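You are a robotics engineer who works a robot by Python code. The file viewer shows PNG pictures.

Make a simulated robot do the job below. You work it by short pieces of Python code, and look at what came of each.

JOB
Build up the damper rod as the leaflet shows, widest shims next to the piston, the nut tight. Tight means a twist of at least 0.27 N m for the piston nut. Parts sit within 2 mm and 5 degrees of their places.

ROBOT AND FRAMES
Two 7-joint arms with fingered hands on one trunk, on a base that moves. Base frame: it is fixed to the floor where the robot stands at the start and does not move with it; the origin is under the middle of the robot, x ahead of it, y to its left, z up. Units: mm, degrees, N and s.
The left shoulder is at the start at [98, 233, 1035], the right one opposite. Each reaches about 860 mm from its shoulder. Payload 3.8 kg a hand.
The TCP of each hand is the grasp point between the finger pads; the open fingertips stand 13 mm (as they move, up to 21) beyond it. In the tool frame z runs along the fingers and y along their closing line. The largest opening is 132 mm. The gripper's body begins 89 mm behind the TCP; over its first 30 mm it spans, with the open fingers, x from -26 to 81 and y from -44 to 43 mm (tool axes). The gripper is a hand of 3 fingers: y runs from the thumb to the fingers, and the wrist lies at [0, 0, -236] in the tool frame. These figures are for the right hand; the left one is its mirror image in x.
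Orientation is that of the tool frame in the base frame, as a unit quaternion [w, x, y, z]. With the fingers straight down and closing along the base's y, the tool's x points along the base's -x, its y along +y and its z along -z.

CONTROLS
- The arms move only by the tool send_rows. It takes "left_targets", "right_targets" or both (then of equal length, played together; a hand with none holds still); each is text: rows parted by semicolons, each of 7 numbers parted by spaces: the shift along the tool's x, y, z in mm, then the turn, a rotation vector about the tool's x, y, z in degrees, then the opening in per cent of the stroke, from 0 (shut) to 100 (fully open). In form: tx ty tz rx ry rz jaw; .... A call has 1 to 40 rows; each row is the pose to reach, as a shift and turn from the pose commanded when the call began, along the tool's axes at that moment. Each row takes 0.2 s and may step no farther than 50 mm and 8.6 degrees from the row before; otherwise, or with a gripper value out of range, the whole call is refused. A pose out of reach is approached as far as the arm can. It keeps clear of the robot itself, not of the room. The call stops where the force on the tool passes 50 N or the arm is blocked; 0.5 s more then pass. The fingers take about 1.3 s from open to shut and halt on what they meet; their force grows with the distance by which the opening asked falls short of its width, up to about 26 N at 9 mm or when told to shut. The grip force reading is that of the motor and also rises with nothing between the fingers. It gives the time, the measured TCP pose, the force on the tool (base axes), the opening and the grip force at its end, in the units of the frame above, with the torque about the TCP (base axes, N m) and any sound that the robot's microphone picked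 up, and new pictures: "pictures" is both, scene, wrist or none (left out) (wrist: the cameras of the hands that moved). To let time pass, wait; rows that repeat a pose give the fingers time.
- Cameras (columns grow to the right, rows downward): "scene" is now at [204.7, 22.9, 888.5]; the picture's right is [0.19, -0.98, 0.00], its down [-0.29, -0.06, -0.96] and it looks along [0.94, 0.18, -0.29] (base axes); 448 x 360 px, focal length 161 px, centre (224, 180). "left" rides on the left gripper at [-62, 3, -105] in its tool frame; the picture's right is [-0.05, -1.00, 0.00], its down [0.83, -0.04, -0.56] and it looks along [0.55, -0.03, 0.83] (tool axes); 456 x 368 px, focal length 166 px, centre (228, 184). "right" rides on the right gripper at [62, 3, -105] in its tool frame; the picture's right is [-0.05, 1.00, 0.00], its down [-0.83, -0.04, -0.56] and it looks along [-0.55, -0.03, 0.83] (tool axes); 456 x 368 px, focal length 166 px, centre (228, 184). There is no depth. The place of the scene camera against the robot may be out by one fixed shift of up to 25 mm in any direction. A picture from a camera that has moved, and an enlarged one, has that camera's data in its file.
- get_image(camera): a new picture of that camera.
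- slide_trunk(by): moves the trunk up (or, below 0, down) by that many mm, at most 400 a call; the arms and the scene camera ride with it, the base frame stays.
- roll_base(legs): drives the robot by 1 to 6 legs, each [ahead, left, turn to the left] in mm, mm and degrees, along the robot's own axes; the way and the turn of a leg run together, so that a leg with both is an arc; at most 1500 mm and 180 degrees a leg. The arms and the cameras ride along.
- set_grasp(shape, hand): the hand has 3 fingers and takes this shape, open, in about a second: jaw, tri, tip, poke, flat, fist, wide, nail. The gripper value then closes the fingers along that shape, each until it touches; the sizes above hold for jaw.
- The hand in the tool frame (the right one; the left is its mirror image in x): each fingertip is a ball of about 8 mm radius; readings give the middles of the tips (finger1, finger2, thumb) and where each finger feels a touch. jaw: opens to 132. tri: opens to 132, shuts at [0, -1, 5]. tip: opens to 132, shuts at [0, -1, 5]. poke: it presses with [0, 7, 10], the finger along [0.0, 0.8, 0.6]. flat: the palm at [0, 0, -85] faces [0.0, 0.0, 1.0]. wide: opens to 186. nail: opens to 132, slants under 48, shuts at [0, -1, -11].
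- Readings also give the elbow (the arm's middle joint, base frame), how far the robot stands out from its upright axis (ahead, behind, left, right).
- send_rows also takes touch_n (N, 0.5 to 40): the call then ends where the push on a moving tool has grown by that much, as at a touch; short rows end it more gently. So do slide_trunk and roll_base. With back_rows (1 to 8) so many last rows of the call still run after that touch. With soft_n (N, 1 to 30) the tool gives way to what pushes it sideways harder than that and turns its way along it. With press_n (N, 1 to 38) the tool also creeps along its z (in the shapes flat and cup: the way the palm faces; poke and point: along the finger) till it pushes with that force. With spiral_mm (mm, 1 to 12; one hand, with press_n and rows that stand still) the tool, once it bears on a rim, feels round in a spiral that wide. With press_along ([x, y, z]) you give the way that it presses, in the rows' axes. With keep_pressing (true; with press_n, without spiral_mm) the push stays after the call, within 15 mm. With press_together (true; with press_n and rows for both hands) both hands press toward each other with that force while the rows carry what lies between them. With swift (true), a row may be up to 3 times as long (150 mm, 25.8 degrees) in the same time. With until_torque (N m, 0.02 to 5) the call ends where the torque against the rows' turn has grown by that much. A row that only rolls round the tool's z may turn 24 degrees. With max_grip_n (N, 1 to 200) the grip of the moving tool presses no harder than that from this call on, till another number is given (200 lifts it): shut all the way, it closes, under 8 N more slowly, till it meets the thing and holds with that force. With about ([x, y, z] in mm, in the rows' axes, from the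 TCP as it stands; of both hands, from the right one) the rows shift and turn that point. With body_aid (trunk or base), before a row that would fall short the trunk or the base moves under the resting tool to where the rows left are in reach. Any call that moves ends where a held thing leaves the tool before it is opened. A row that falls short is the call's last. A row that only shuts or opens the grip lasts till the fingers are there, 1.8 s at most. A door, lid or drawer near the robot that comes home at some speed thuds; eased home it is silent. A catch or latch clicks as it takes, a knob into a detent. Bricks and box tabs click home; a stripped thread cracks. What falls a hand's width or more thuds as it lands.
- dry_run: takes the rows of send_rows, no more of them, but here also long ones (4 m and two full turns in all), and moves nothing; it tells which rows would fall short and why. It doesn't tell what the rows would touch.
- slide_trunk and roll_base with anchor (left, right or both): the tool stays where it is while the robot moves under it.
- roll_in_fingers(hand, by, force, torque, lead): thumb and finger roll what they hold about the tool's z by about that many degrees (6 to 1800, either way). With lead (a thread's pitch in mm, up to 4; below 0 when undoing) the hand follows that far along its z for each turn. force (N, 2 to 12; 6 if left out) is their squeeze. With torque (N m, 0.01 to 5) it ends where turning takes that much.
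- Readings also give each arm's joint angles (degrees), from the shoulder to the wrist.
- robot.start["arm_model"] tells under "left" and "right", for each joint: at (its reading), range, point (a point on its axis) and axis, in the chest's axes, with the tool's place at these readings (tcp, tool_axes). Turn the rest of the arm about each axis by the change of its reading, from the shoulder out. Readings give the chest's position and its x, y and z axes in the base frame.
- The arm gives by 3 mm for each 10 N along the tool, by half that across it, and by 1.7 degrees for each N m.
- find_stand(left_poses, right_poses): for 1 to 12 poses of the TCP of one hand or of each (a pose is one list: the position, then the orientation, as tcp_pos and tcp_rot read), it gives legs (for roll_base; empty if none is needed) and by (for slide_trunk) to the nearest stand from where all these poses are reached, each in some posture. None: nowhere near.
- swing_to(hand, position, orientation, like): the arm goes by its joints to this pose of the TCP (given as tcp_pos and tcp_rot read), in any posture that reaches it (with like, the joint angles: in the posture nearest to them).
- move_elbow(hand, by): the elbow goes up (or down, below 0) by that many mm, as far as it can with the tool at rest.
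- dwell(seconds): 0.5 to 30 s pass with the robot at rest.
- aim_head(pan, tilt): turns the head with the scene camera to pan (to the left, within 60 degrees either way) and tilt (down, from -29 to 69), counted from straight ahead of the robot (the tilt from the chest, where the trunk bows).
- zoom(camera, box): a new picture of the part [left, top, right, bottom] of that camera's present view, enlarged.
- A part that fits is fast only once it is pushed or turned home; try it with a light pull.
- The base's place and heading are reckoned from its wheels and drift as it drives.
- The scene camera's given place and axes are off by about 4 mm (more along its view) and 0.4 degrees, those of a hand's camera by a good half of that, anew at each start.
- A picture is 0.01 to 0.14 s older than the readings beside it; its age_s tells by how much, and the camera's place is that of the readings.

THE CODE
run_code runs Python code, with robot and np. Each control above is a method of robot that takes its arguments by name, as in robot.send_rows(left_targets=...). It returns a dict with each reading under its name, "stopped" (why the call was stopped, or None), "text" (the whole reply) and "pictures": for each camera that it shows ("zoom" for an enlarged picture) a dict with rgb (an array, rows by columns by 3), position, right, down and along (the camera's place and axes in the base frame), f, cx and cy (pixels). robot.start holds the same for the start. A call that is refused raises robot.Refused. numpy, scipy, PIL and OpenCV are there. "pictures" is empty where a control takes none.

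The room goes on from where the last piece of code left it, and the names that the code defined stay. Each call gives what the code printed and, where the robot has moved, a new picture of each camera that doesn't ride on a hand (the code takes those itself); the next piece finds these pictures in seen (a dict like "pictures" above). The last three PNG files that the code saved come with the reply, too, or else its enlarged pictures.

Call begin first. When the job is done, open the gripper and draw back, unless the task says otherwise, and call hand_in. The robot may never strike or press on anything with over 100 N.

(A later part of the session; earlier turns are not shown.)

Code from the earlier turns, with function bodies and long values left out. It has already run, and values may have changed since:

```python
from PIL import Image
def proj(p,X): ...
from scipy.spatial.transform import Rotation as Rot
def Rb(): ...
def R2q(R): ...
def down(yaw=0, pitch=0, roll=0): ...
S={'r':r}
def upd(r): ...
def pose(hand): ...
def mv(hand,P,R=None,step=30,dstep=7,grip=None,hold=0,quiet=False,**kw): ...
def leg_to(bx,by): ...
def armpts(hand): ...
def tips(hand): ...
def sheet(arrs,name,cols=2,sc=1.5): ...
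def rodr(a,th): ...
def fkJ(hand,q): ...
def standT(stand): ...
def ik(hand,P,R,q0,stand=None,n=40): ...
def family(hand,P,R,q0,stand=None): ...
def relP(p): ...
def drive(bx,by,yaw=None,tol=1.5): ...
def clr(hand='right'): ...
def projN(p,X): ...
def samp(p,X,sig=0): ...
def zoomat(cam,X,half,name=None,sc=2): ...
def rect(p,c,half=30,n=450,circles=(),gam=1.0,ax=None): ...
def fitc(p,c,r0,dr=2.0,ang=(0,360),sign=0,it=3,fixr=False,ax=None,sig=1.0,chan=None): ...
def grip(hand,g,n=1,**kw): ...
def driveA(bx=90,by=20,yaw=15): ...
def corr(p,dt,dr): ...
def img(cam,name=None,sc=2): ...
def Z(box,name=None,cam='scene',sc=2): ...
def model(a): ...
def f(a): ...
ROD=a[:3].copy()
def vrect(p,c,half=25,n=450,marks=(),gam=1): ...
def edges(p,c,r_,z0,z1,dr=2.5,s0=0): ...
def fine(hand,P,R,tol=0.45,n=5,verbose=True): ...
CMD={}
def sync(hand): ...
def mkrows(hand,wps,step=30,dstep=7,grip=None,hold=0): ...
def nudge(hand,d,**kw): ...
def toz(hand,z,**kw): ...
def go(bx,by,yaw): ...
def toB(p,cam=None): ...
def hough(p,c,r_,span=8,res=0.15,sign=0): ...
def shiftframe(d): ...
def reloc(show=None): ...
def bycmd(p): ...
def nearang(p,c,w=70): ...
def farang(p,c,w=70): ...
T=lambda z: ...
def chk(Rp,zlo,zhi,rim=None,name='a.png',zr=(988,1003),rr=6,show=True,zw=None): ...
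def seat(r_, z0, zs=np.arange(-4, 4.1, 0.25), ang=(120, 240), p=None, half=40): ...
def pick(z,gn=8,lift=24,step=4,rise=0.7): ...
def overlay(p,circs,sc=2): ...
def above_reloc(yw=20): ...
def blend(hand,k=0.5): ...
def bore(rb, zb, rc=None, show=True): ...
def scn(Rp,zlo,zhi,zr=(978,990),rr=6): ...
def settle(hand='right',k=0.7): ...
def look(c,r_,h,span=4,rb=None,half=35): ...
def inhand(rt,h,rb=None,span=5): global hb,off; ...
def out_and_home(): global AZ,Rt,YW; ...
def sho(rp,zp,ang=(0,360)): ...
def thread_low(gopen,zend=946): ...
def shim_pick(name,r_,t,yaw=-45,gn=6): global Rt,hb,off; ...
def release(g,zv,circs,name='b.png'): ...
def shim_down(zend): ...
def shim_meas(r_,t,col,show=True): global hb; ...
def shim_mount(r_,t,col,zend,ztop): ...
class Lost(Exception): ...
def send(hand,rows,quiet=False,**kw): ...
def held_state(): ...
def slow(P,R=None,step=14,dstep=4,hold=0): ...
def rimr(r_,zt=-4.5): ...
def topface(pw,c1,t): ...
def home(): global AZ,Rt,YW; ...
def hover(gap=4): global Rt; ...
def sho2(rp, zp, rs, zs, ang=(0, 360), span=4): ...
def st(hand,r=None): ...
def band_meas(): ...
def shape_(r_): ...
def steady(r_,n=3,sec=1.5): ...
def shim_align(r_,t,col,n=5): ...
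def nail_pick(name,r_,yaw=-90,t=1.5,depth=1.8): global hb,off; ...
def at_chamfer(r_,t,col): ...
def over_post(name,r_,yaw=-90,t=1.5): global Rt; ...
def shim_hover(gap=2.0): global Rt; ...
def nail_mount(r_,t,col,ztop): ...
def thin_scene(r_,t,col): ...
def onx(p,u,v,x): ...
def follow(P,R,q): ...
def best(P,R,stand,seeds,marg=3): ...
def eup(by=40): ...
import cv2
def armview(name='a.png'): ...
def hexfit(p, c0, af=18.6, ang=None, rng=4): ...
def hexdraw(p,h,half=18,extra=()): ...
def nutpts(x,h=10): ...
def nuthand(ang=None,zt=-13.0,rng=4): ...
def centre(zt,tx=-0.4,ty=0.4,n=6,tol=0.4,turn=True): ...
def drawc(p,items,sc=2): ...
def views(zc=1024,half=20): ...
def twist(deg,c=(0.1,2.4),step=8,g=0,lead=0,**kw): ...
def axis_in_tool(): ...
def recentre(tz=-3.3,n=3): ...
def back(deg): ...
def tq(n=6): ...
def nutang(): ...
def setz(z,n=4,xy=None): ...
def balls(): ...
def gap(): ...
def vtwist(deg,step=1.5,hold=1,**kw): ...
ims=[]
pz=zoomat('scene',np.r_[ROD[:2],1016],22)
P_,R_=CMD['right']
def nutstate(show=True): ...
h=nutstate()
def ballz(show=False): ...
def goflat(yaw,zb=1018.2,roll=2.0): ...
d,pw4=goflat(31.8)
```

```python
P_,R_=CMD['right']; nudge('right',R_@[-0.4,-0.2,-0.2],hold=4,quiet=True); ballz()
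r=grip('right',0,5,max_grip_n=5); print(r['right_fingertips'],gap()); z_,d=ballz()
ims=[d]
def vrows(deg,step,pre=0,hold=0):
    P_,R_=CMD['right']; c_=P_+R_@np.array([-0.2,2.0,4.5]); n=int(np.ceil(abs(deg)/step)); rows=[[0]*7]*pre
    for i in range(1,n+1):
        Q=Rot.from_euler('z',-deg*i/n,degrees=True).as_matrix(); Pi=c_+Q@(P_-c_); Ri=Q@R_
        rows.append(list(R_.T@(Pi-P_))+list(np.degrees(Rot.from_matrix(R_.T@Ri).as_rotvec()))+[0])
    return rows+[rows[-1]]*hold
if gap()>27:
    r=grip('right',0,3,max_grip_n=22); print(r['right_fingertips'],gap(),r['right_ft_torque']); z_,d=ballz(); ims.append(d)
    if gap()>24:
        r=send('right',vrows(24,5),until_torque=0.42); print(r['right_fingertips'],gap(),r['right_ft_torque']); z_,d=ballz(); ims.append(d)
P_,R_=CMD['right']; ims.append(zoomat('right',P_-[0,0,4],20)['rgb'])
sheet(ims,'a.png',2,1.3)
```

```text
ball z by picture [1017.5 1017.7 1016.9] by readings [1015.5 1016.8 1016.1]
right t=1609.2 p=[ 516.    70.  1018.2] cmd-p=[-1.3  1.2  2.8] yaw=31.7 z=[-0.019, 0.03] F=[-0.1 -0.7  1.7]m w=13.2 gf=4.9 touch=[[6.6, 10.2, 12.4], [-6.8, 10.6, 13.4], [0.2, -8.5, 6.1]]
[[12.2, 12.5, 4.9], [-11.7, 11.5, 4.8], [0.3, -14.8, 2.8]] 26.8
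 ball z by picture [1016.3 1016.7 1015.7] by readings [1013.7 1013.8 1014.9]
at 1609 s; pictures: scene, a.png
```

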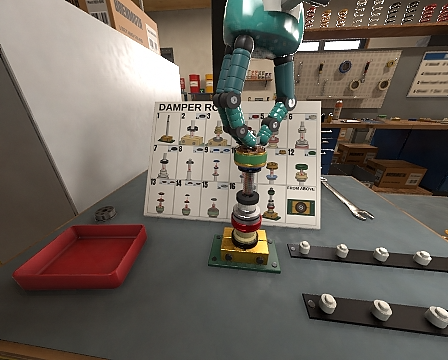

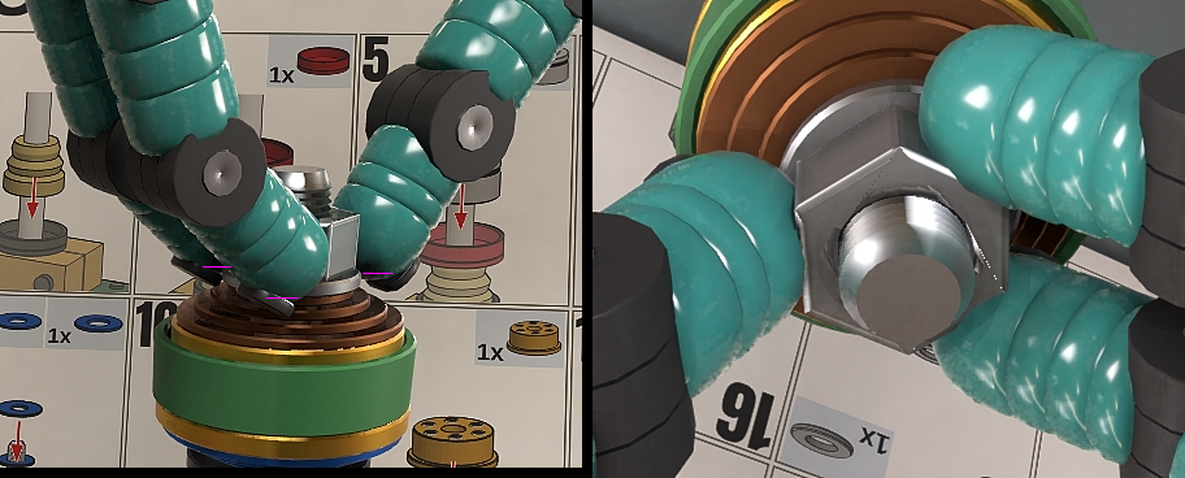

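```python
r=grip('right',20,6,max_grip_n=5); upd(robot.dwell(seconds=1.0)); sync('right')
P_,R_=CMD['right']; mv('right',np.r_[P_[:2],1045],R_,step=6,hold=3,quiet=True); settle(); settle()
h=nutstate(False)
d,pw4=goflat(h[2]%60,zb=1019.0); sheet([d,pw4['rgb']],'a.png',2,1.5)
```

```text
right t=1611.2 p=[ 515.6   70.5 1014.2] cmd-p=[-1.   0.7  6.8] yaw=31.7 z=[-0.019, 0.028] F=[ 0.2 -1.4  4.2]m w=26.8 gf=0.1 touch=None
 nut [ 514.2   72.6 1019.8] 18.96 corner 31.3
right t=1619.1 p=[ 515.4   70.3 1024.3] cmd-p=[-0.   0.1  0.2] yaw=31.4 z=[-0.019, 0.03] F=[0.4 0.3 0.1]m w=22.0 gf=0.1 touch=None
 nut tool [0.52 2.55 4.99] af 18.83 ang -0.4
 ball z by picture [1022.3 1022.2 1021.3] by readings [1019.8 1021.  1020.1]
 nut tool [-0.58  2.44  2.78] af 18.75 ang -0.7
 ball z by picture [1019.9 1019.9 1018.9] by readings [1017.9 1019.1 1018.2]
 nut tool [0.16 2.89 2.12] af 18.76 ang -0.8
 ball z by picture [1019.1 1018.6 1018. ] by readings [1017.  1018.2 1017.3]
 nut tool [0.11 1.46 2.65] af 18.86 ang -0.3
 ball z by picture [1020.1 1019.8 1019.1] by readings [1018.1 1019.3 1018.4]
at 1623 s; pictures: scene, a.png
```

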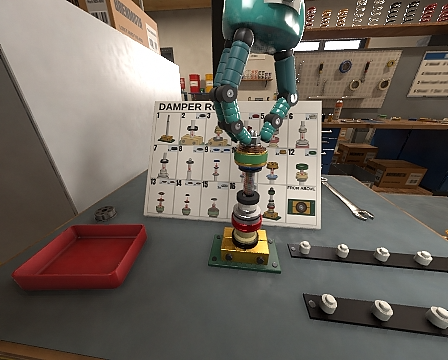

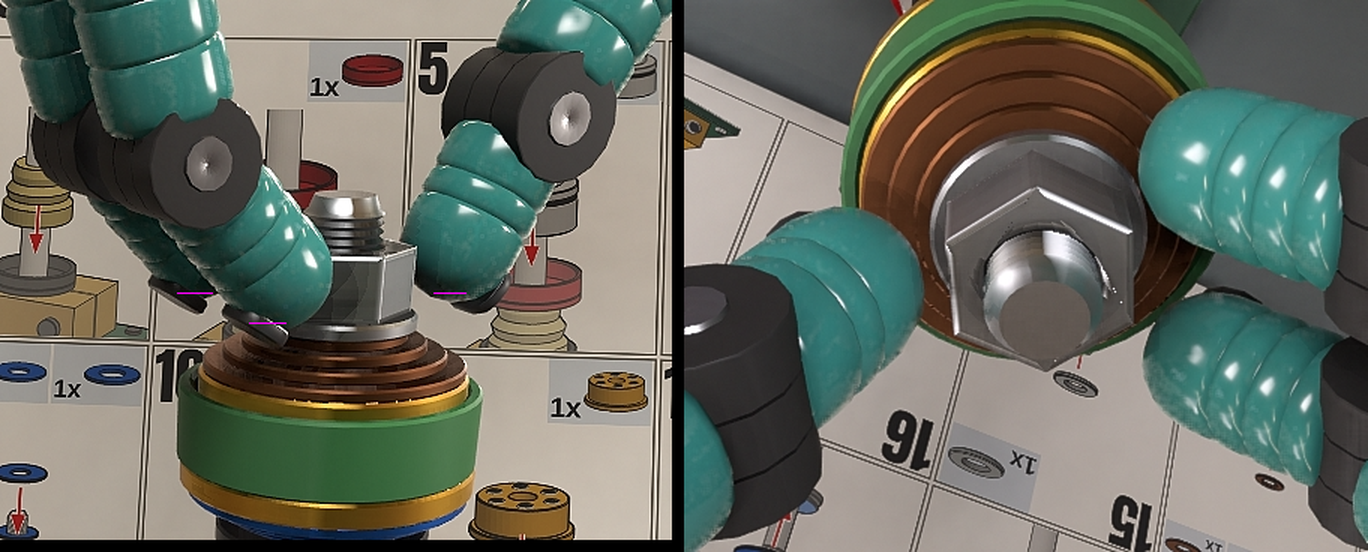

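```python
r=grip('right',0,5,max_grip_n=5); print(r['right_fingertips'],gap()); z_,d=ballz()
P_,R_=CMD['right']; sheet([d,zoomat('right',P_-[0,0,4],20)['rgb']],'a.png',2,1.5)
```

```text
right t=1624.8 p=[ 514.9   71.5 1022.4] cmd-p=[-0.3 -0.2 -0.2] yaw=31.4 z=[-0.019, 0.03] F=[ 0.2 -0.8  0.2]m w=10.4 gf=5.0 touch=[[6.7, 9.6, 4.8], [-6.6, 10.4, 4.5], [-0.4, -7.6, 5.2]]
[[12.2, 12.8, 5.6], [-11.0, 12.9, 5.1], [0.1, -14.9, 4.9]] 27.75
 ball z by picture [1019.6 1019.6 1019.1] by readings [1017.3 1017.8 1017. ]
at 1625 s; pictures: scene, a.png
```

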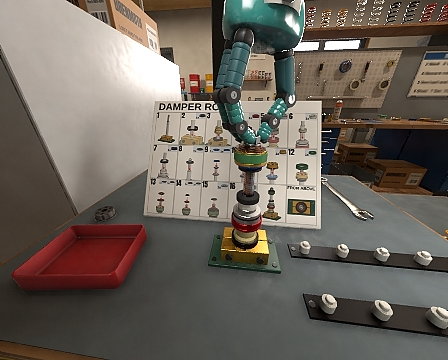

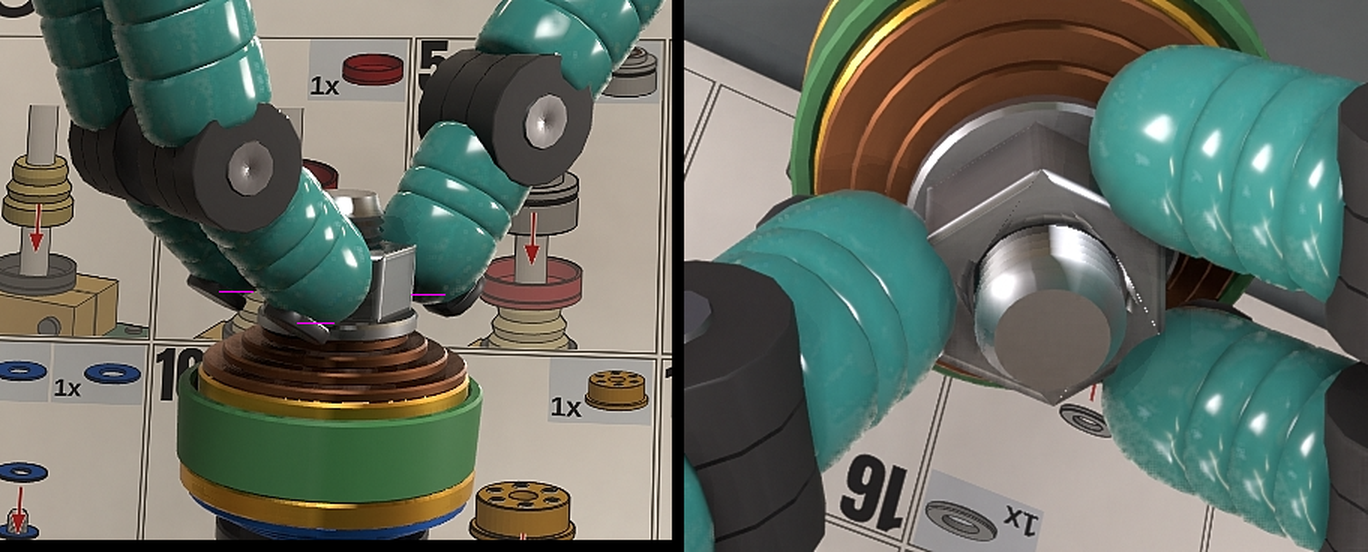

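```python
rows=vrows(18,4.5,pre=3)
for q in rows: q[2]+=0.5
rows=[list(q) for q in rows]
for q in rows[:3]: q[2]=0.5
r=send('right',rows,max_grip_n=20,until_torque=0.42); print(r['right_fingertips'],gap(),r['right_ft_torque']); z_,d=ballz()
P_,R_=CMD['right']; sheet([d,zoomat('right',P_-[0,0,4],20)['rgb']],'a.png',2,1.5)
```

```text
right t=1626.6 p=[ 513.3   70.7 1022. ] cmd-p=[ 0.7  0.4 -0.2] yaw=13.6 z=[-0.007, 0.036] F=[ 0.7 -1.5 -0.4] w=10.3 gf=20.0 touch=[[7.4, 10.5, 9.8], [-6.3, 10.1, 8.8], [0.5, -8.0, 4.6]]
[[11.3, 12.2, 4.9], [-11.0, 12.9, 5.1], [0.2, -14.3, 3.7]] 26.85 [0.02, -0.09, 0.23]
 ball z by picture [1019.3 1016.8 1018. ] by readings [1017.5 1017.4 1017.8]
at 1627 s; pictures: scene, a.png
```

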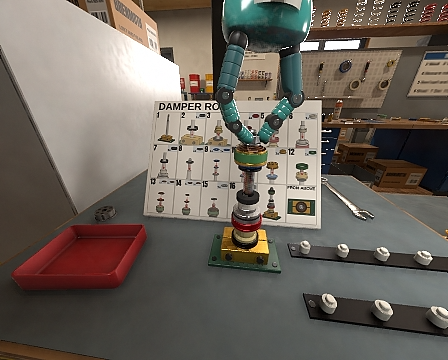

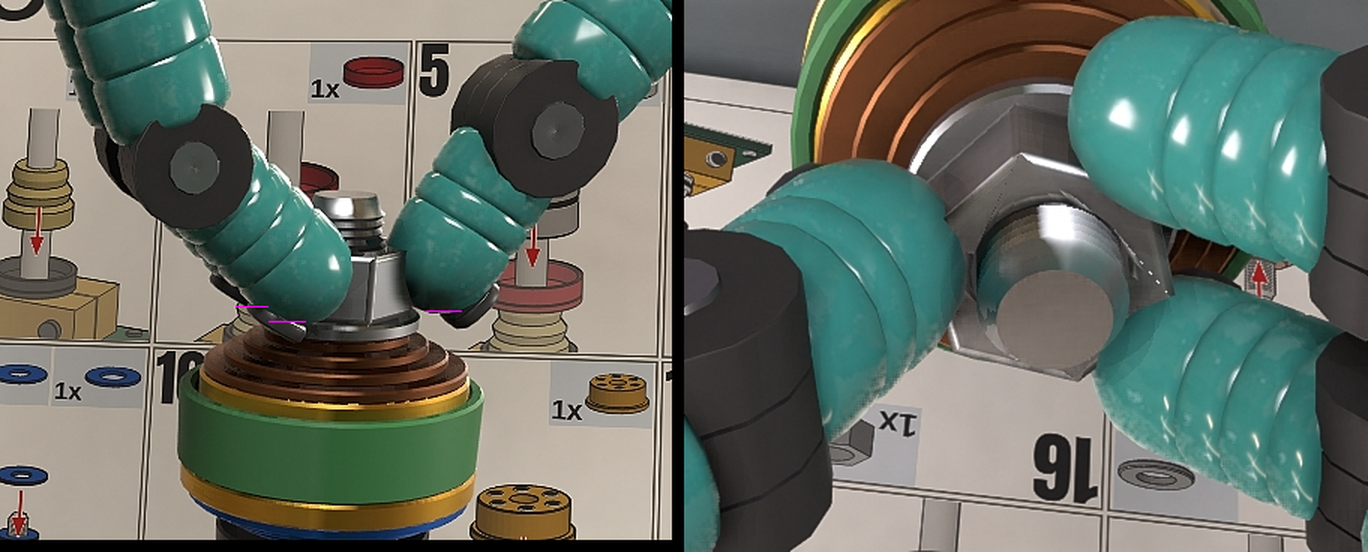

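```python
t0_=S['r']['right_ft_torque'][2]
rows=vrows(12,4,pre=2)
r=send('right',rows,max_grip_n=26,press_n=3,until_torque=0.3); print(r['right_fingertips'],gap(),r['right_ft_torque']); z_,d=ballz()
P_,R_=CMD['right']; sheet([d,zoomat('right',P_-[0,0,4],20)['rgb']],'a.png',2,1.5)
```

```text
right t=1628.0 p=[ 513.8   70.6 1021.5] cmd-p=[-0.2  0.6  0. ] yaw=2.1 z=[-0.007, 0.042] F=[-0.4 -2.7  2.8] w=10.4 gf=26.3 touch=[[7.1, 9.0, 10.3], [-7.1, 11.5, 10.0], [1.7, -8.2, 4.5]]
[[12.2, 12.0, 4.7], [-11.0, 12.9, 5.1], [0.2, -14.3, 3.7]] 26.75 [0.06, -0.13, 0.29]
 ball z by picture [1019.3 1014.5 1017.6] by readings [1017.4 1016.9 1017.2]
at 1628 s; pictures: scene, a.png
```

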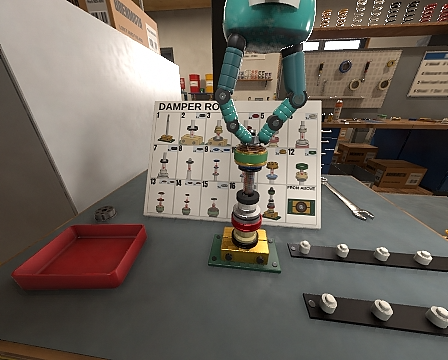

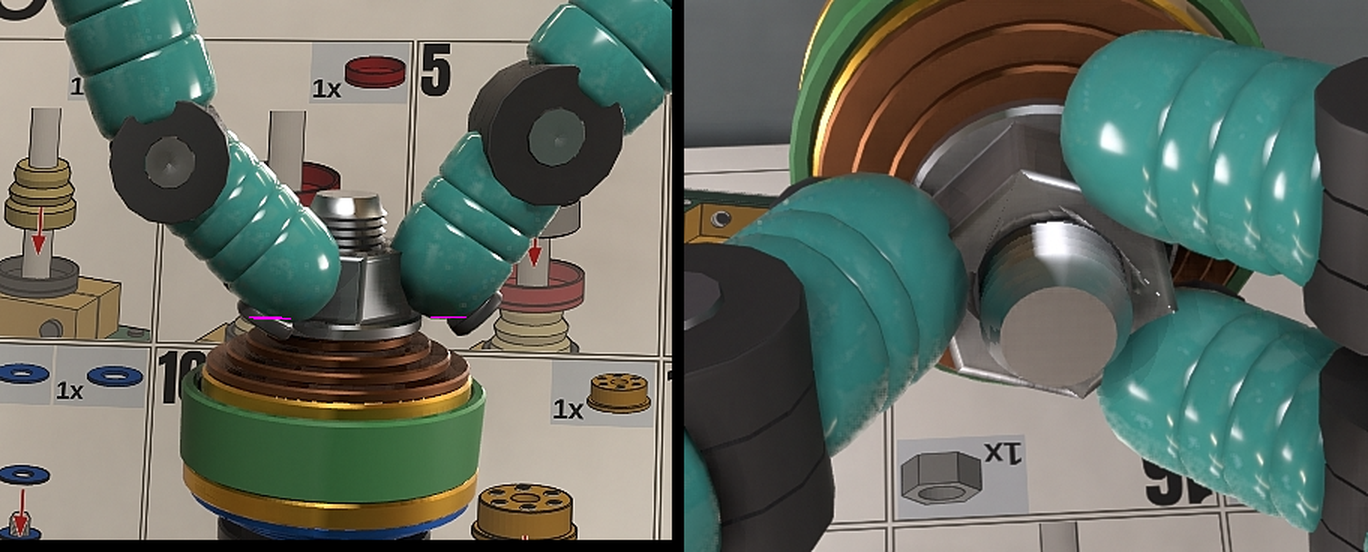

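```python
ims=[]
for i in range(3):
    t0_=S['r']['right_ft_torque'][2]
    r=send('right',vrows(15,3.75),press_n=3,until_torque=float(np.clip(0.5-t0_,0.1,0.3))); print(r['right_fingertips'],gap(),r['right_ft_torque'])
    P_,R_=CMD['right']; ims+=[zoomat('scene',np.r_[ROD[:2],1012],30)['rgb'],zoomat('right',P_-[0,0,4],20)['rgb']]
    t=np.array(r['right_fingertips'])
    if r['stopped'] or r['right_ft_torque'][2]>0.42 or r['right_ft_torque'][2]<t0_-0.05 or gap()<24 or abs(t[0,1]-t[1,1])>4: break
sheet(ims,'a.png',2,1.1)
```

```text
right t=1629.4 p=[ 511.8   69.8 1022.1] cmd-p=[1.3 1.5 0. ] yaw=-13.1 z=[0.003, 0.038] F=[-4.1 -4.7  2.4] w=10.3 gf=25.8 touch=[[7.8, 8.9, 10.6], [-6.4, 12.4, 8.8], [-0.5, -8.4, 3.9]]
[[12.5, 10.2, 2.8], [-12.1, 14.2, 5.2], [0.2, -14.3, 3.7]] 26.5 [0.03, -0.2, 0.21]
at 1629 s; pictures: scene, a.png
```

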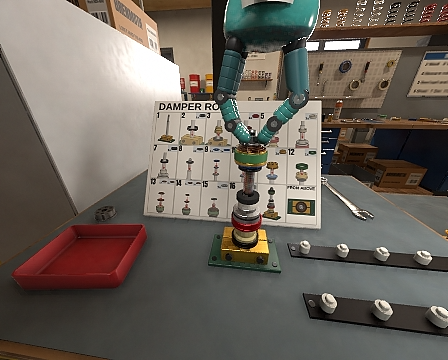

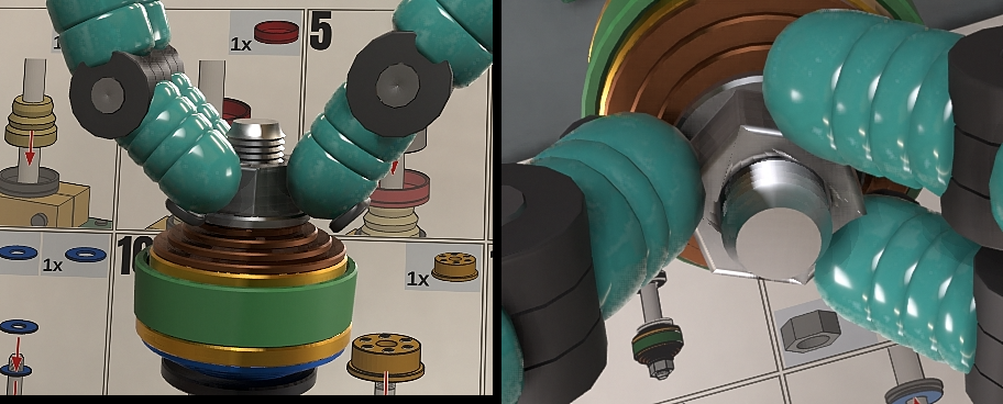

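```python
r=grip('right',22,6,max_grip_n=5); upd(robot.dwell(seconds=1.0)); sync('right')
P_,R_=CMD['right']; mv('right',np.r_[P_[:2],1045],R_,step=6,hold=3,quiet=True); settle(); settle()
h=nutstate(False); 
def goflat(yaw,zb=1019.4,roll=2.0,tx=-0.2,ty=2.0,g=19):
    Rt=Rot.from_euler('z',yaw,degrees=True).as_matrix()@down(0,0,roll); Pt=np.r_[h[0][:2],zb]-Rt@[tx,ty,4.6]
    mv('right',Pt+[0,0,14],Rt,step=6,hold=2,grip=g,quiet=True); settle(k=0.5)
    mv('right',Pt+[0,0,1.0],Rt,step=3,hold=4,quiet=True,touch_n=2.5); settle(k=0.5); st('right')
    return trim(zb,tx,ty)
def nutrel():
    P_,R_=CMD['right']; pw=bycmd(zoomat('right',np.r_[h[0][:2],1019.6],26)); hh=hexfit(pw,np.r_[h[0][:2],1019.6],af=18.9,ang=h[2],rng=3); o=R_.T@(hh[0]-P_)
    yw=np.degrees(np.arctan2(-R_[0,1],R_[1,1])); print(' nut in tool',o,'af',round(hh[1],2),'corner',round(hh[2]%60,1),'yaw',round(yw,1)); return hh,pw,o
def trim(zb,tx,ty,n=5):
    for i in range(n):
        hh,pw4,o4=nutrel(); z_,d=ballz(); P_,R_=CMD['right']
        e=R_@np.r_[(o4-[tx,ty,0])[:2],0]; e[2]=zb-np.nanmedian(z_)
        if np.abs(e[:2]).max()<0.7 and abs(e[2])<0.45: break
        if i<n-1: nudge('right',e*0.6,hold=5,quiet=True)
    return d,pw4
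yaw=(h[2]+20+30)%60-30; print('yaw',yaw)
d,pw4=goflat(yaw,tx=-6.2,ty=0); sheet([d,pw4['rgb']],'a.png',2,1.5)
```

```text
right t=1633.4 p=[ 510.6   69.8 1034.9] cmd-p=[  2.5   1.4 -12.8] yaw=-13.2 z=[0.0, 0.03] F=[ 0.1 -0.2 -0.1]m w=29.8 gf=0.1 touch=None
 nut [ 515.3   72.5 1019.8] 18.79 corner 4.2
yaw 24.24064274914963
right t=1642.0 p=[ 509.2   70.3 1024. ] cmd-p=[ 0.2 -0.1  0.3] yaw=24.0 z=[-0.012, 0.036] F=[-0.   0.3 -0.2]m w=26.1 gf=0.1 touch=None
 nut in tool [-5.39  1.05  4.73] af 18.55 corner 4.3 yaw 24.2
 ball z by picture [1022.7 1022.6 1020.8] by readings [1019.3 1019.5 1019.2]
 nut in tool [-5.36  0.17  3.04] af 18.59 corner 4.1 yaw 24.1
 ball z by picture [1020.3 1020.4 1018.5] by readings [1018.3 1018.5 1018.2]
 nut in tool [-6.06 -0.04  2.63] af 18.55 corner 4.1 yaw 24.1
 ball z by picture [1020.7 1020.7 1018.4] by readings [1017.7 1017.9 1017.6]
 nut in tool [-6.46 -0.03  2.24] af 18.65 corner 4.2 yaw 24.1
 ball z by picture [1019.5 1019.6 1017.1] by readings [1017.7 1017.9 1017.6]
at 1646 s; pictures: scene, a.png
```

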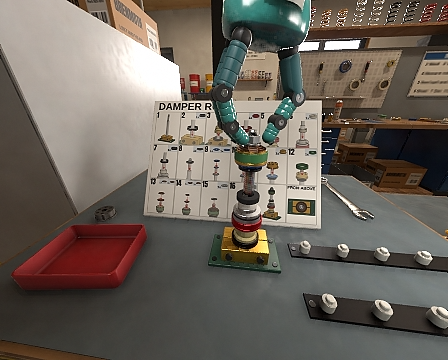

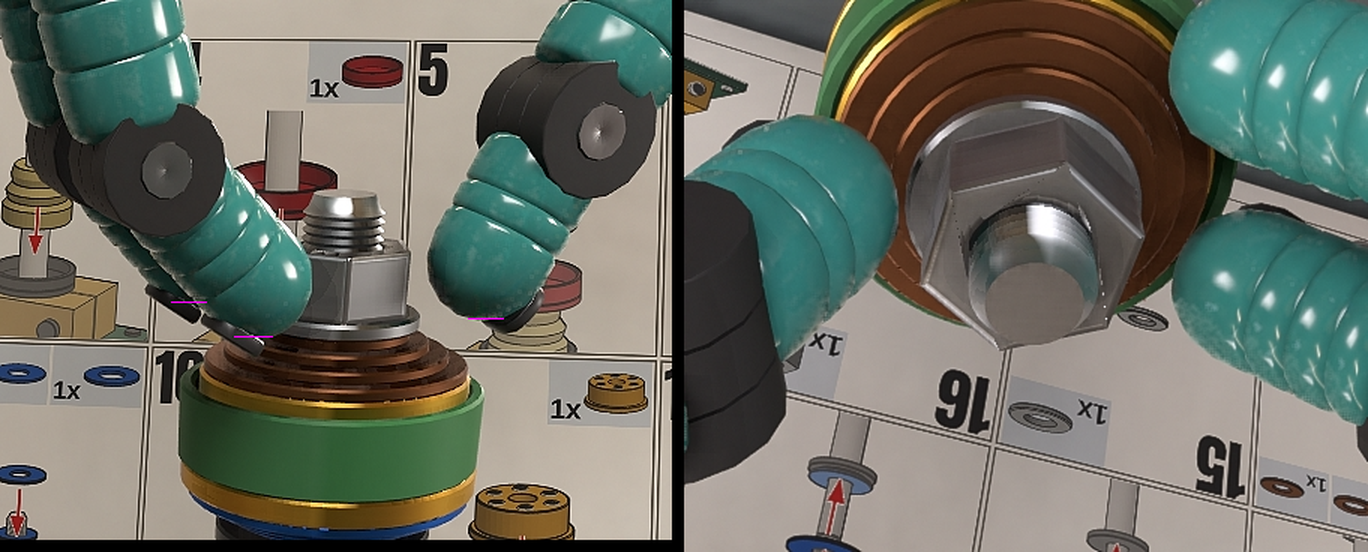

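```python
r=grip('right',14,3,max_grip_n=5); print(r['right_fingertips'])
r=grip('right',0,5,max_grip_n=5); print(r['right_fingertips'],r['right_ft_torque']); z_,d=ballz()
P_,R_=CMD['right']; sheet([d,zoomat('right',np.r_[h[0][:2],1019],22)['rgb']],'a.png',2,1.5)
```

```text
right t=1647.3 p=[ 507.2   70.6 1022.5] cmd-p=[ 0.6 -0.1 -0.7] yaw=24.0 z=[-0.012, 0.036] F=[ 0.1 -0.3  0. ]m w=17.9 gf=0.0 touch=None
[[11.7, 18.4, 5.6], [-12.1, 17.1, 5.7], [-0.3, -17.5, 3.9]]
right t=1648.7 p=[ 507.2   70.2 1022.1] cmd-p=[ 0.3  0.3 -0. ] yaw=24.0 z=[-0.012, 0.036] F=[ 0.3 -0.7  0.2]m w=9.2 gf=4.8 touch=[[4.2, 4.2, 4.3], [-9.4, 9.3, 4.6], [-2.3, -9.1, 5.0]]
[[12.1, 5.4, 3.9], [-11.9, 13.7, 5.3], [-0.3, -15.4, 4.0]] [0.03, -0.01, 0.03]
 ball z by picture [1020.  1018.3 1017. ] by readings [1018.4 1017.4 1017.5]
at 1649 s; pictures: scene, a.png
```

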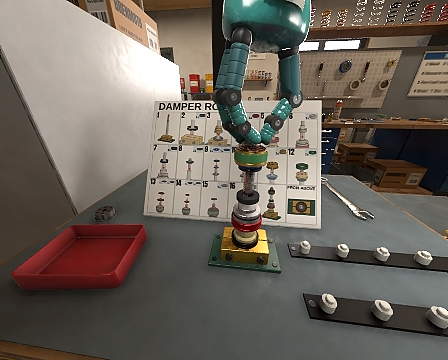

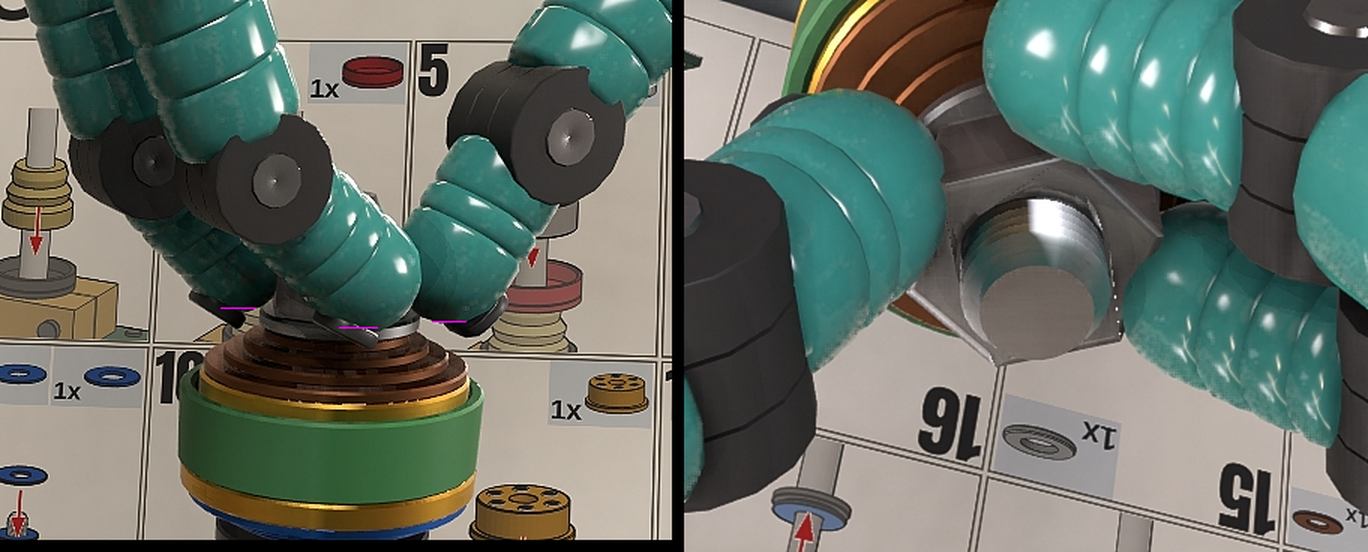

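```python
CN=np.array([-6.2,0.0,4.5])
def vrows(deg,step,pre=0,hold=0):
    P_,R_=CMD['right']; c_=P_+R_@CN; n=int(np.ceil(abs(deg)/step)); rows=[[0]*7 for i in range(pre)]
    for i in range(1,n+1):
        Q=Rot.from_euler('z',-deg*i/n,degrees=True).as_matrix(); Pi=c_+Q@(P_-c_); Ri=Q@R_
        rows.append(list(R_.T@(Pi-P_))+list(np.degrees(Rot.from_matrix(R_.T@Ri).as_rotvec()))+[0])
    return rows+[rows[-1]]*hold
def rodtq(r=None):
    r=r or S['r']; P_,R_=pose('right'); f=Rb().T@np.array(r.get('right_mean force') or r['right_force']); t=r['right_ft_torque'][2]+np.cross(-(R_@CN)/1000,f)[2]
    print('  torque about the rod',round(t,3),'tips',r['right_fingertips']); return t
r=grip('right',0,4,max_grip_n=20); rodtq()
r=send('right',vrows(20,3.4),until_torque=0.4); rodtq(); z_,d=ballz()
sheet([d,zoomat('right',np.r_[h[0][:2],1019],22)['rgb']],'a.png',2,1.5)
```

```text
right t=1649.7 p=[ 508.7   68.4 1021.9] cmd-p=[-1.4  2.   0.2] yaw=24.0 z=[-0.01, 0.031] F=[ 0.8 -3.   0. ]m w=7.0 gf=19.8 touch=[None, [-9.8, 9.7, 5.0], [-1.1, -7.7, 3.9]]
  torque about the rod 0.019 tips [[11.6, -5.1, 0.1], [-11.7, 15.3, 5.7], [-0.3, -12.6, 3.9]]
right t=1651.2 p=[ 508.8   70.6 1021.3] cmd-p=[-2.   1.9  0.8] yaw=4.7 z=[-0.003, 0.031] F=[ 0.8 -5.9  1.3] w=6.7 gf=20.8 touch=[None, [-11.5, 9.4, 6.6], [0.9, -7.5, 4.1]]
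  torque about the rod 0.267 tips [[11.6, -5.1, 0.1], [-11.7, 15.3, 5.7], [-0.3, -13.6, 3.3]]
 ball z by picture [1023.4 1017.2 1017.3] by readings [1021.1 1016.1 1017.6]
at 1651 s; pictures: scene, a.png
```

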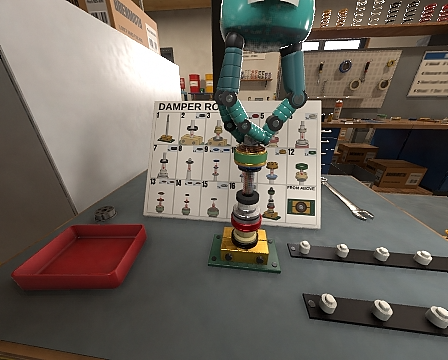

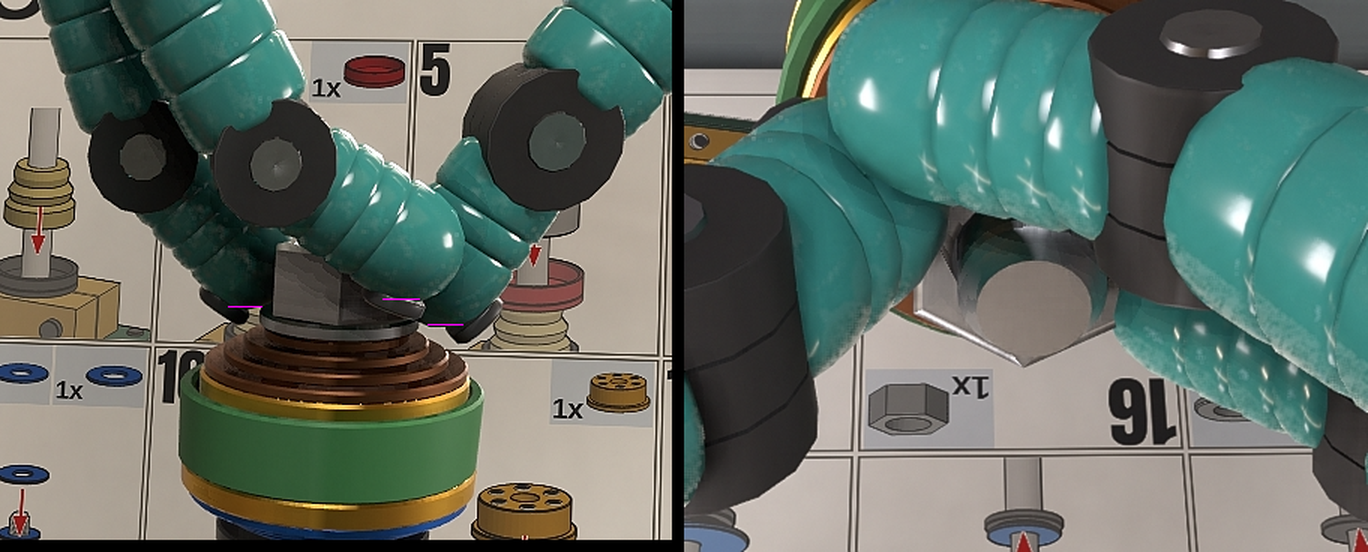

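```python
r=send('right',vrows(7,3.5,pre=2),max_grip_n=200,until_torque=0.22); rodtq(); z_,d=ballz()
sheet([d,zoomat('right',np.r_[h[0][:2],1019],22)['rgb']],'a.png',2,1.5)
```

```text
right t=1652.5 p=[ 508.4   71.  1021.4] cmd-p=[-1.6  2.2  0.7] yaw=-2.3 z=[-0.0, 0.033] F=[ 0.2 -4.6 -0.4] w=6.6 gf=26.0 touch=[None, [-11.5, 9.8, 6.2], [-0.2, -8.4, 3.9]]
  torque about the rod 0.218 tips [[11.6, -6.1, -0.7], [-11.7, 15.3, 5.7], [-0.3, -13.6, 3.3]]
 ball z by picture [1024.1 1017.3 1017.5] by readings [1021.9 1016.2 1017.7]
at 1652 s; pictures: scene, a.png
```

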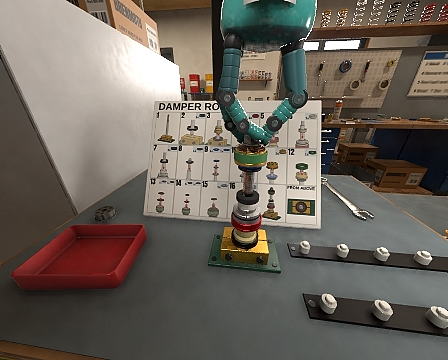

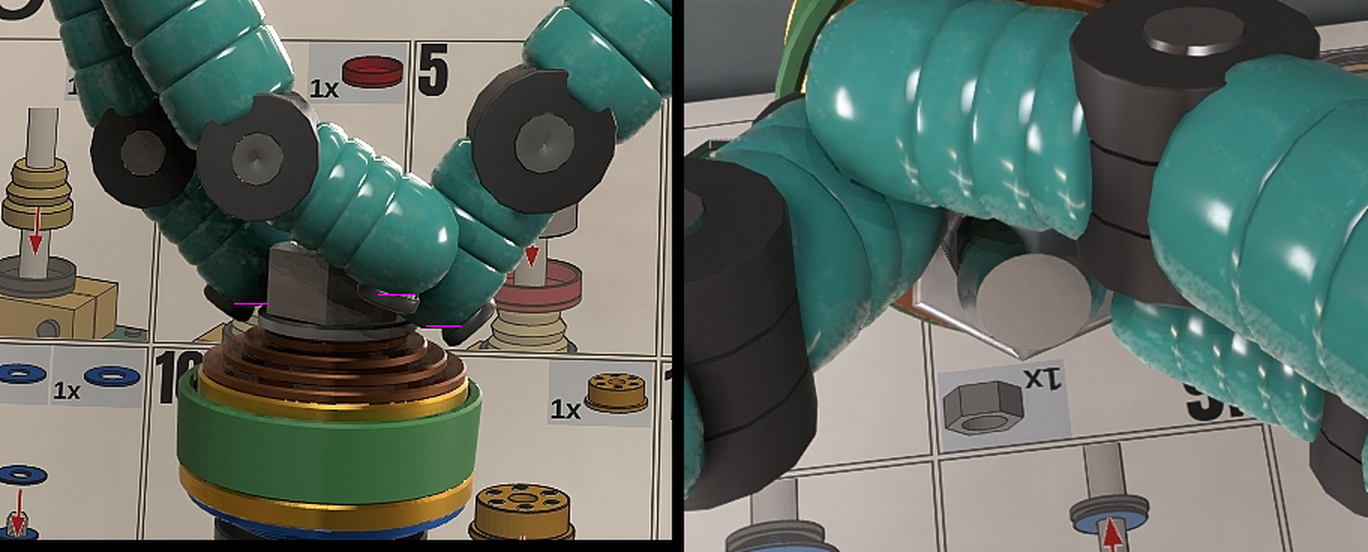

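```python
ims=[]; tb=0.22
for i in range(4):
    t0_=S['r']['right_ft_torque'][2]
    r=send('right',vrows(15,3.75),until_torque=float(np.clip(0.48-t0_,0.12,0.3))); t_=rodtq()
    ims+=[zoomat('right',np.r_[h[0][:2],1019],22)['rgb']]
    if r['stopped'] or t_>0.38 or t_<tb-0.08 or r['right_fingertips'][1][1]<12: break
    tb=max(tb,t_)
ims.append(ballz()[1]); sheet(ims,'a.png',3,1)
```

```text
right t=1653.7 p=[ 508.1   72.5 1019.7] cmd-p=[-1.1  2.3  2.4] yaw=-17.0 z=[0.015, 0.03] F=[-0.7 -5.4  0.1] w=6.7 gf=25.8 touch=[None, [-10.7, 10.1, 5.8], [-0.4, -7.4, 3.3]]
  torque about the rod 0.224 tips [[11.6, -6.1, -0.7], [-11.7, 15.3, 5.7], [-0.3, -13.6, 3.3]]
right t=1655.0 p=[ 506.8   76.3 1028.3] cmd-p=[ 0.9  0.1 -6.2] yaw=-31.9 z=[0.028, 0.032] F=[-6.6 -4.7 15.4] w=5.6 gf=25.9 touch=[None, [-12.2, 9.7, 10.2], [-2.7, -7.8, 9.4]]
  torque about the rod 0.186 tips [[12.5, -10.1, -3.0], [-12.1, 11.7, 5.1], [0.9, -7.3, 2.6]]
 ball z by picture [1029. 1027. 1027.] by readings [1030.8 1023.8 1025.4]
at 1655 s; pictures: scene, a.png
```

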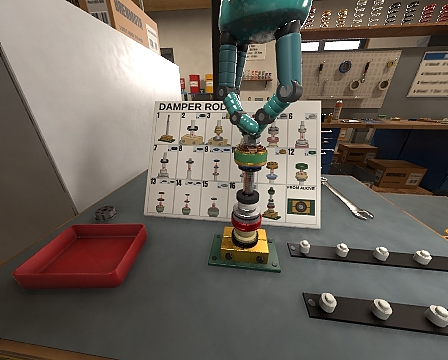

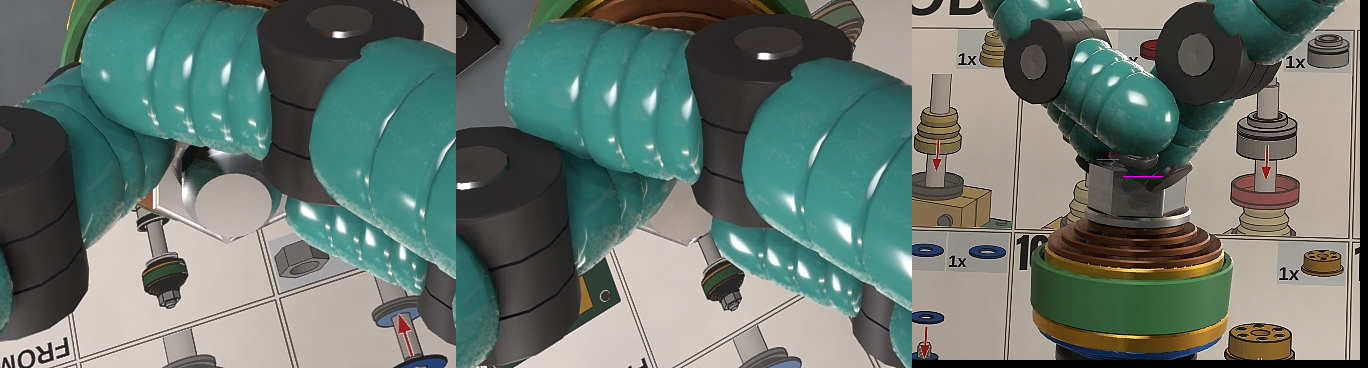

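```python
r=grip('right',24,7,max_grip_n=5); upd(robot.dwell(seconds=1.0)); sync('right')
P_,R_=CMD['right']; mv('right',np.r_[P_[:2],1045],R_,step=6,hold=2,quiet=True); mv('right',(514,71,1045),down(0),hold=3,quiet=True); settle(); settle()
h=nutstate()
```

```text
right t=1659.4 p=[ 504.8   75.1 1040. ] cmd-p=[  2.9   1.2 -17.9] yaw=-32.8 z=[0.021, 0.029] F=[-0.1 -0.2 -0. ]m w=32.2 gf=0.0 touch=None
 nut [ 514.    72.  1019.8] 18.79 corner 29.2
at 1665 s; pictures: scene, a.png
```

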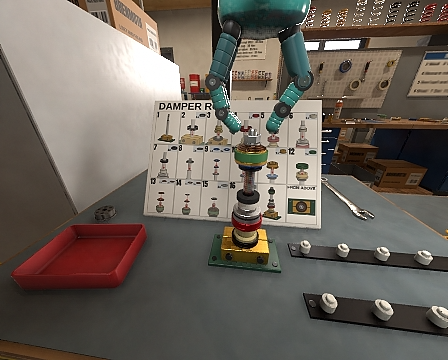

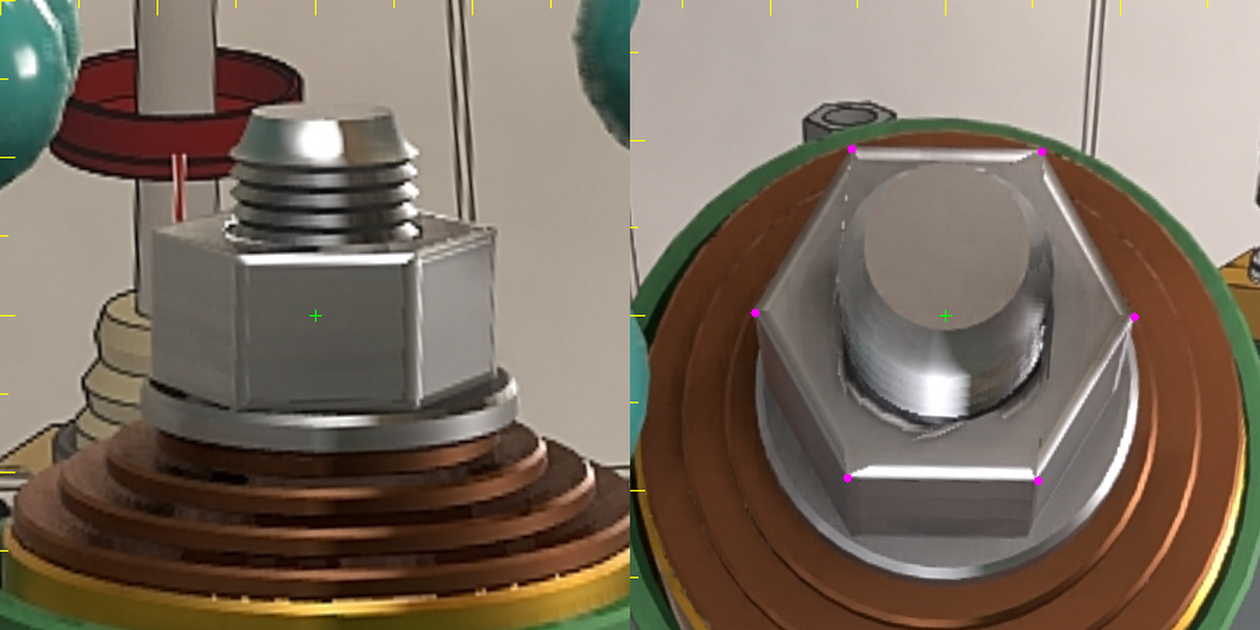

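```python
mv('right',(514,71,1130),down(0),hold=2,quiet=True)
r=upd(robot.slide_trunk(by=-45)); upd(robot.dwell(seconds=0.5))
for hd in('left','right'): sync(hd)
r=upd(robot.aim_head(pan=-14,tilt=0)); st('right')
pz=zoomat('scene',np.r_[ROD[:2],1010],22); print(pz['position']); v=vrect(pz,np.r_[ROD[:2],1012],17)[0]; Image.fromarray(v).resize((1000,1000),Image.BICUBIC).save('a.png')
pz=zoomat('scene',np.r_[ROD[:2],998],38); Image.fromarray(pz['rgb']).resize((1120,900),Image.BICUBIC).save('b.png')
```

```text
right t=1668.9 p=[ 514.3   72.7 1080.9] cmd-p=[ 0.5 -1.4  0.3] yaw=0.1 z=[-0.005, -0.004] F=[-0.4 -0.   0.5] w=32.3 gf=0.0 touch=None
[ 288.78   66.58 1043.46]
at 1669 s; pictures: scene, a.png, b.png
```

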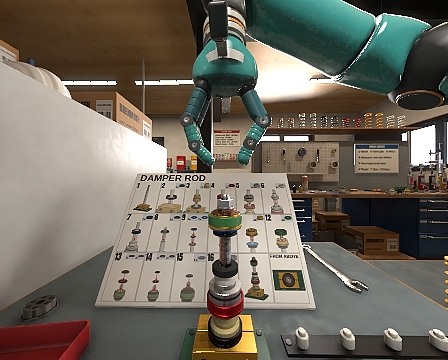

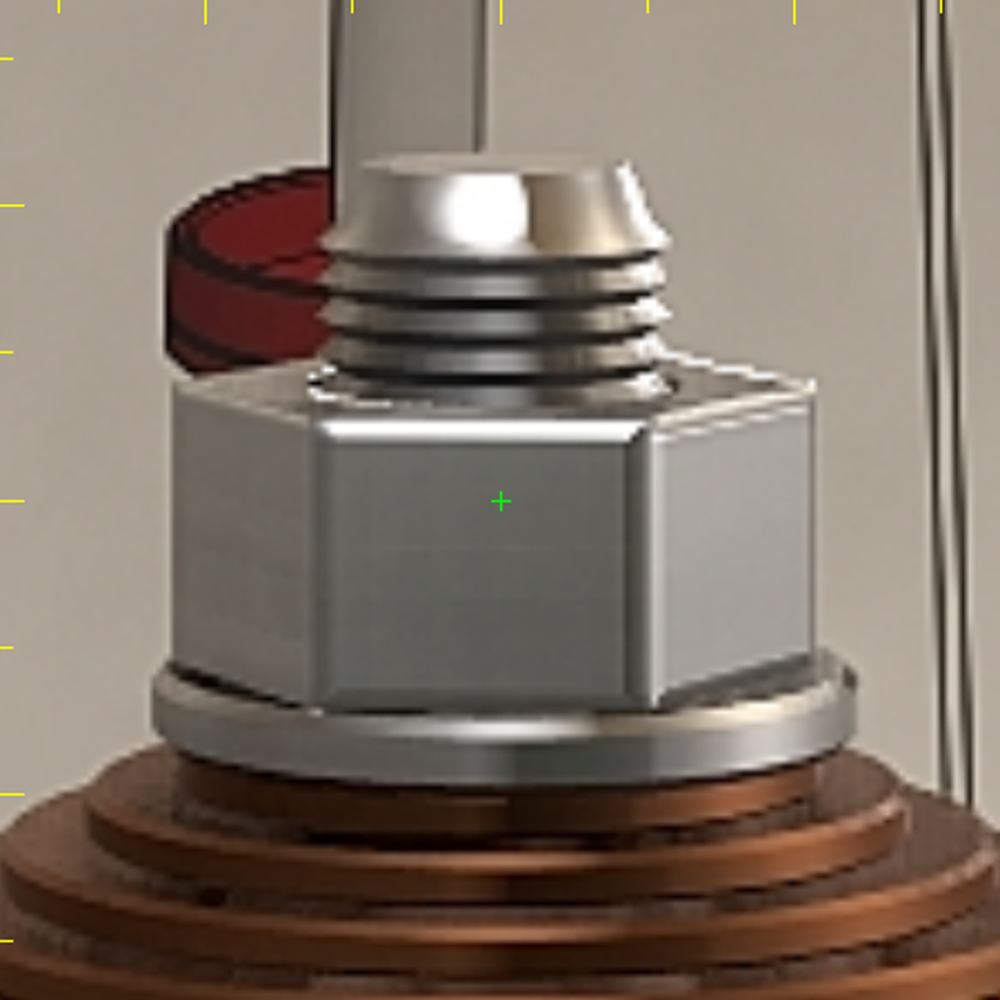

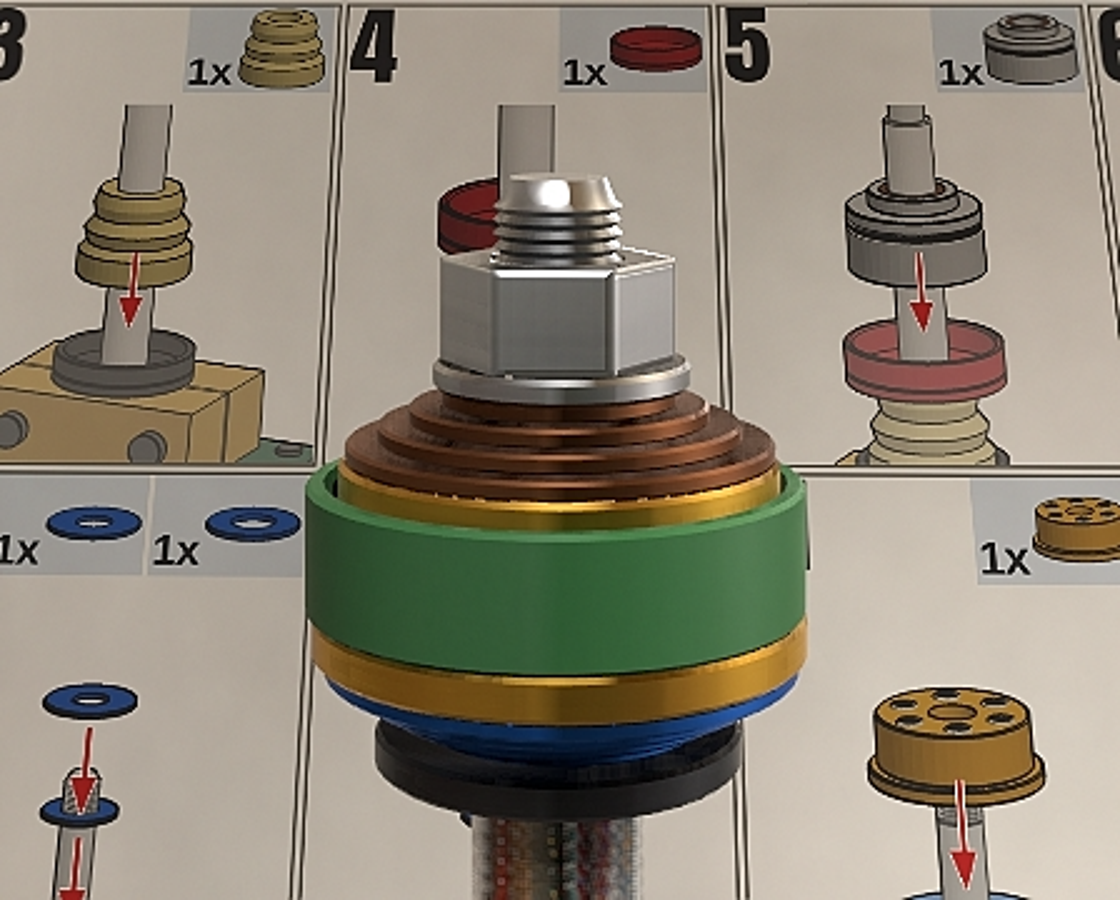

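```python
mv('right',(514,71,1130),down(0),hold=2,quiet=True)
r=upd(robot.slide_trunk(by=-34)); upd(robot.dwell(seconds=0.5))
for hd in('left','right'): sync(hd)
st('right')
pz=zoomat('scene',np.r_[ROD[:2],1010],18); print(pz['position']); v=vrect(pz,np.r_[ROD[:2],1012],17)[0]; Image.fromarray(v).resize((1000,1000),Image.BICUBIC).save('a.png')
pz=zoomat('scene',np.r_[ROD[:2],998],38); Image.fromarray(pz['rgb']).resize((1120,900),Image.BICUBIC).save('b.png')
```

```text
right t=1672.2 p=[ 513.5   71.8 1099.6] cmd-p=[0. 0. 0.] yaw=0.1 z=[-0.006, 0.002] F=[-0.2 -0.2 -0.1]m w=32.3 gf=0.0 touch=None
[283.72  65.01 998.66]
at 1672 s; pictures: scene, a.png, b.png
```

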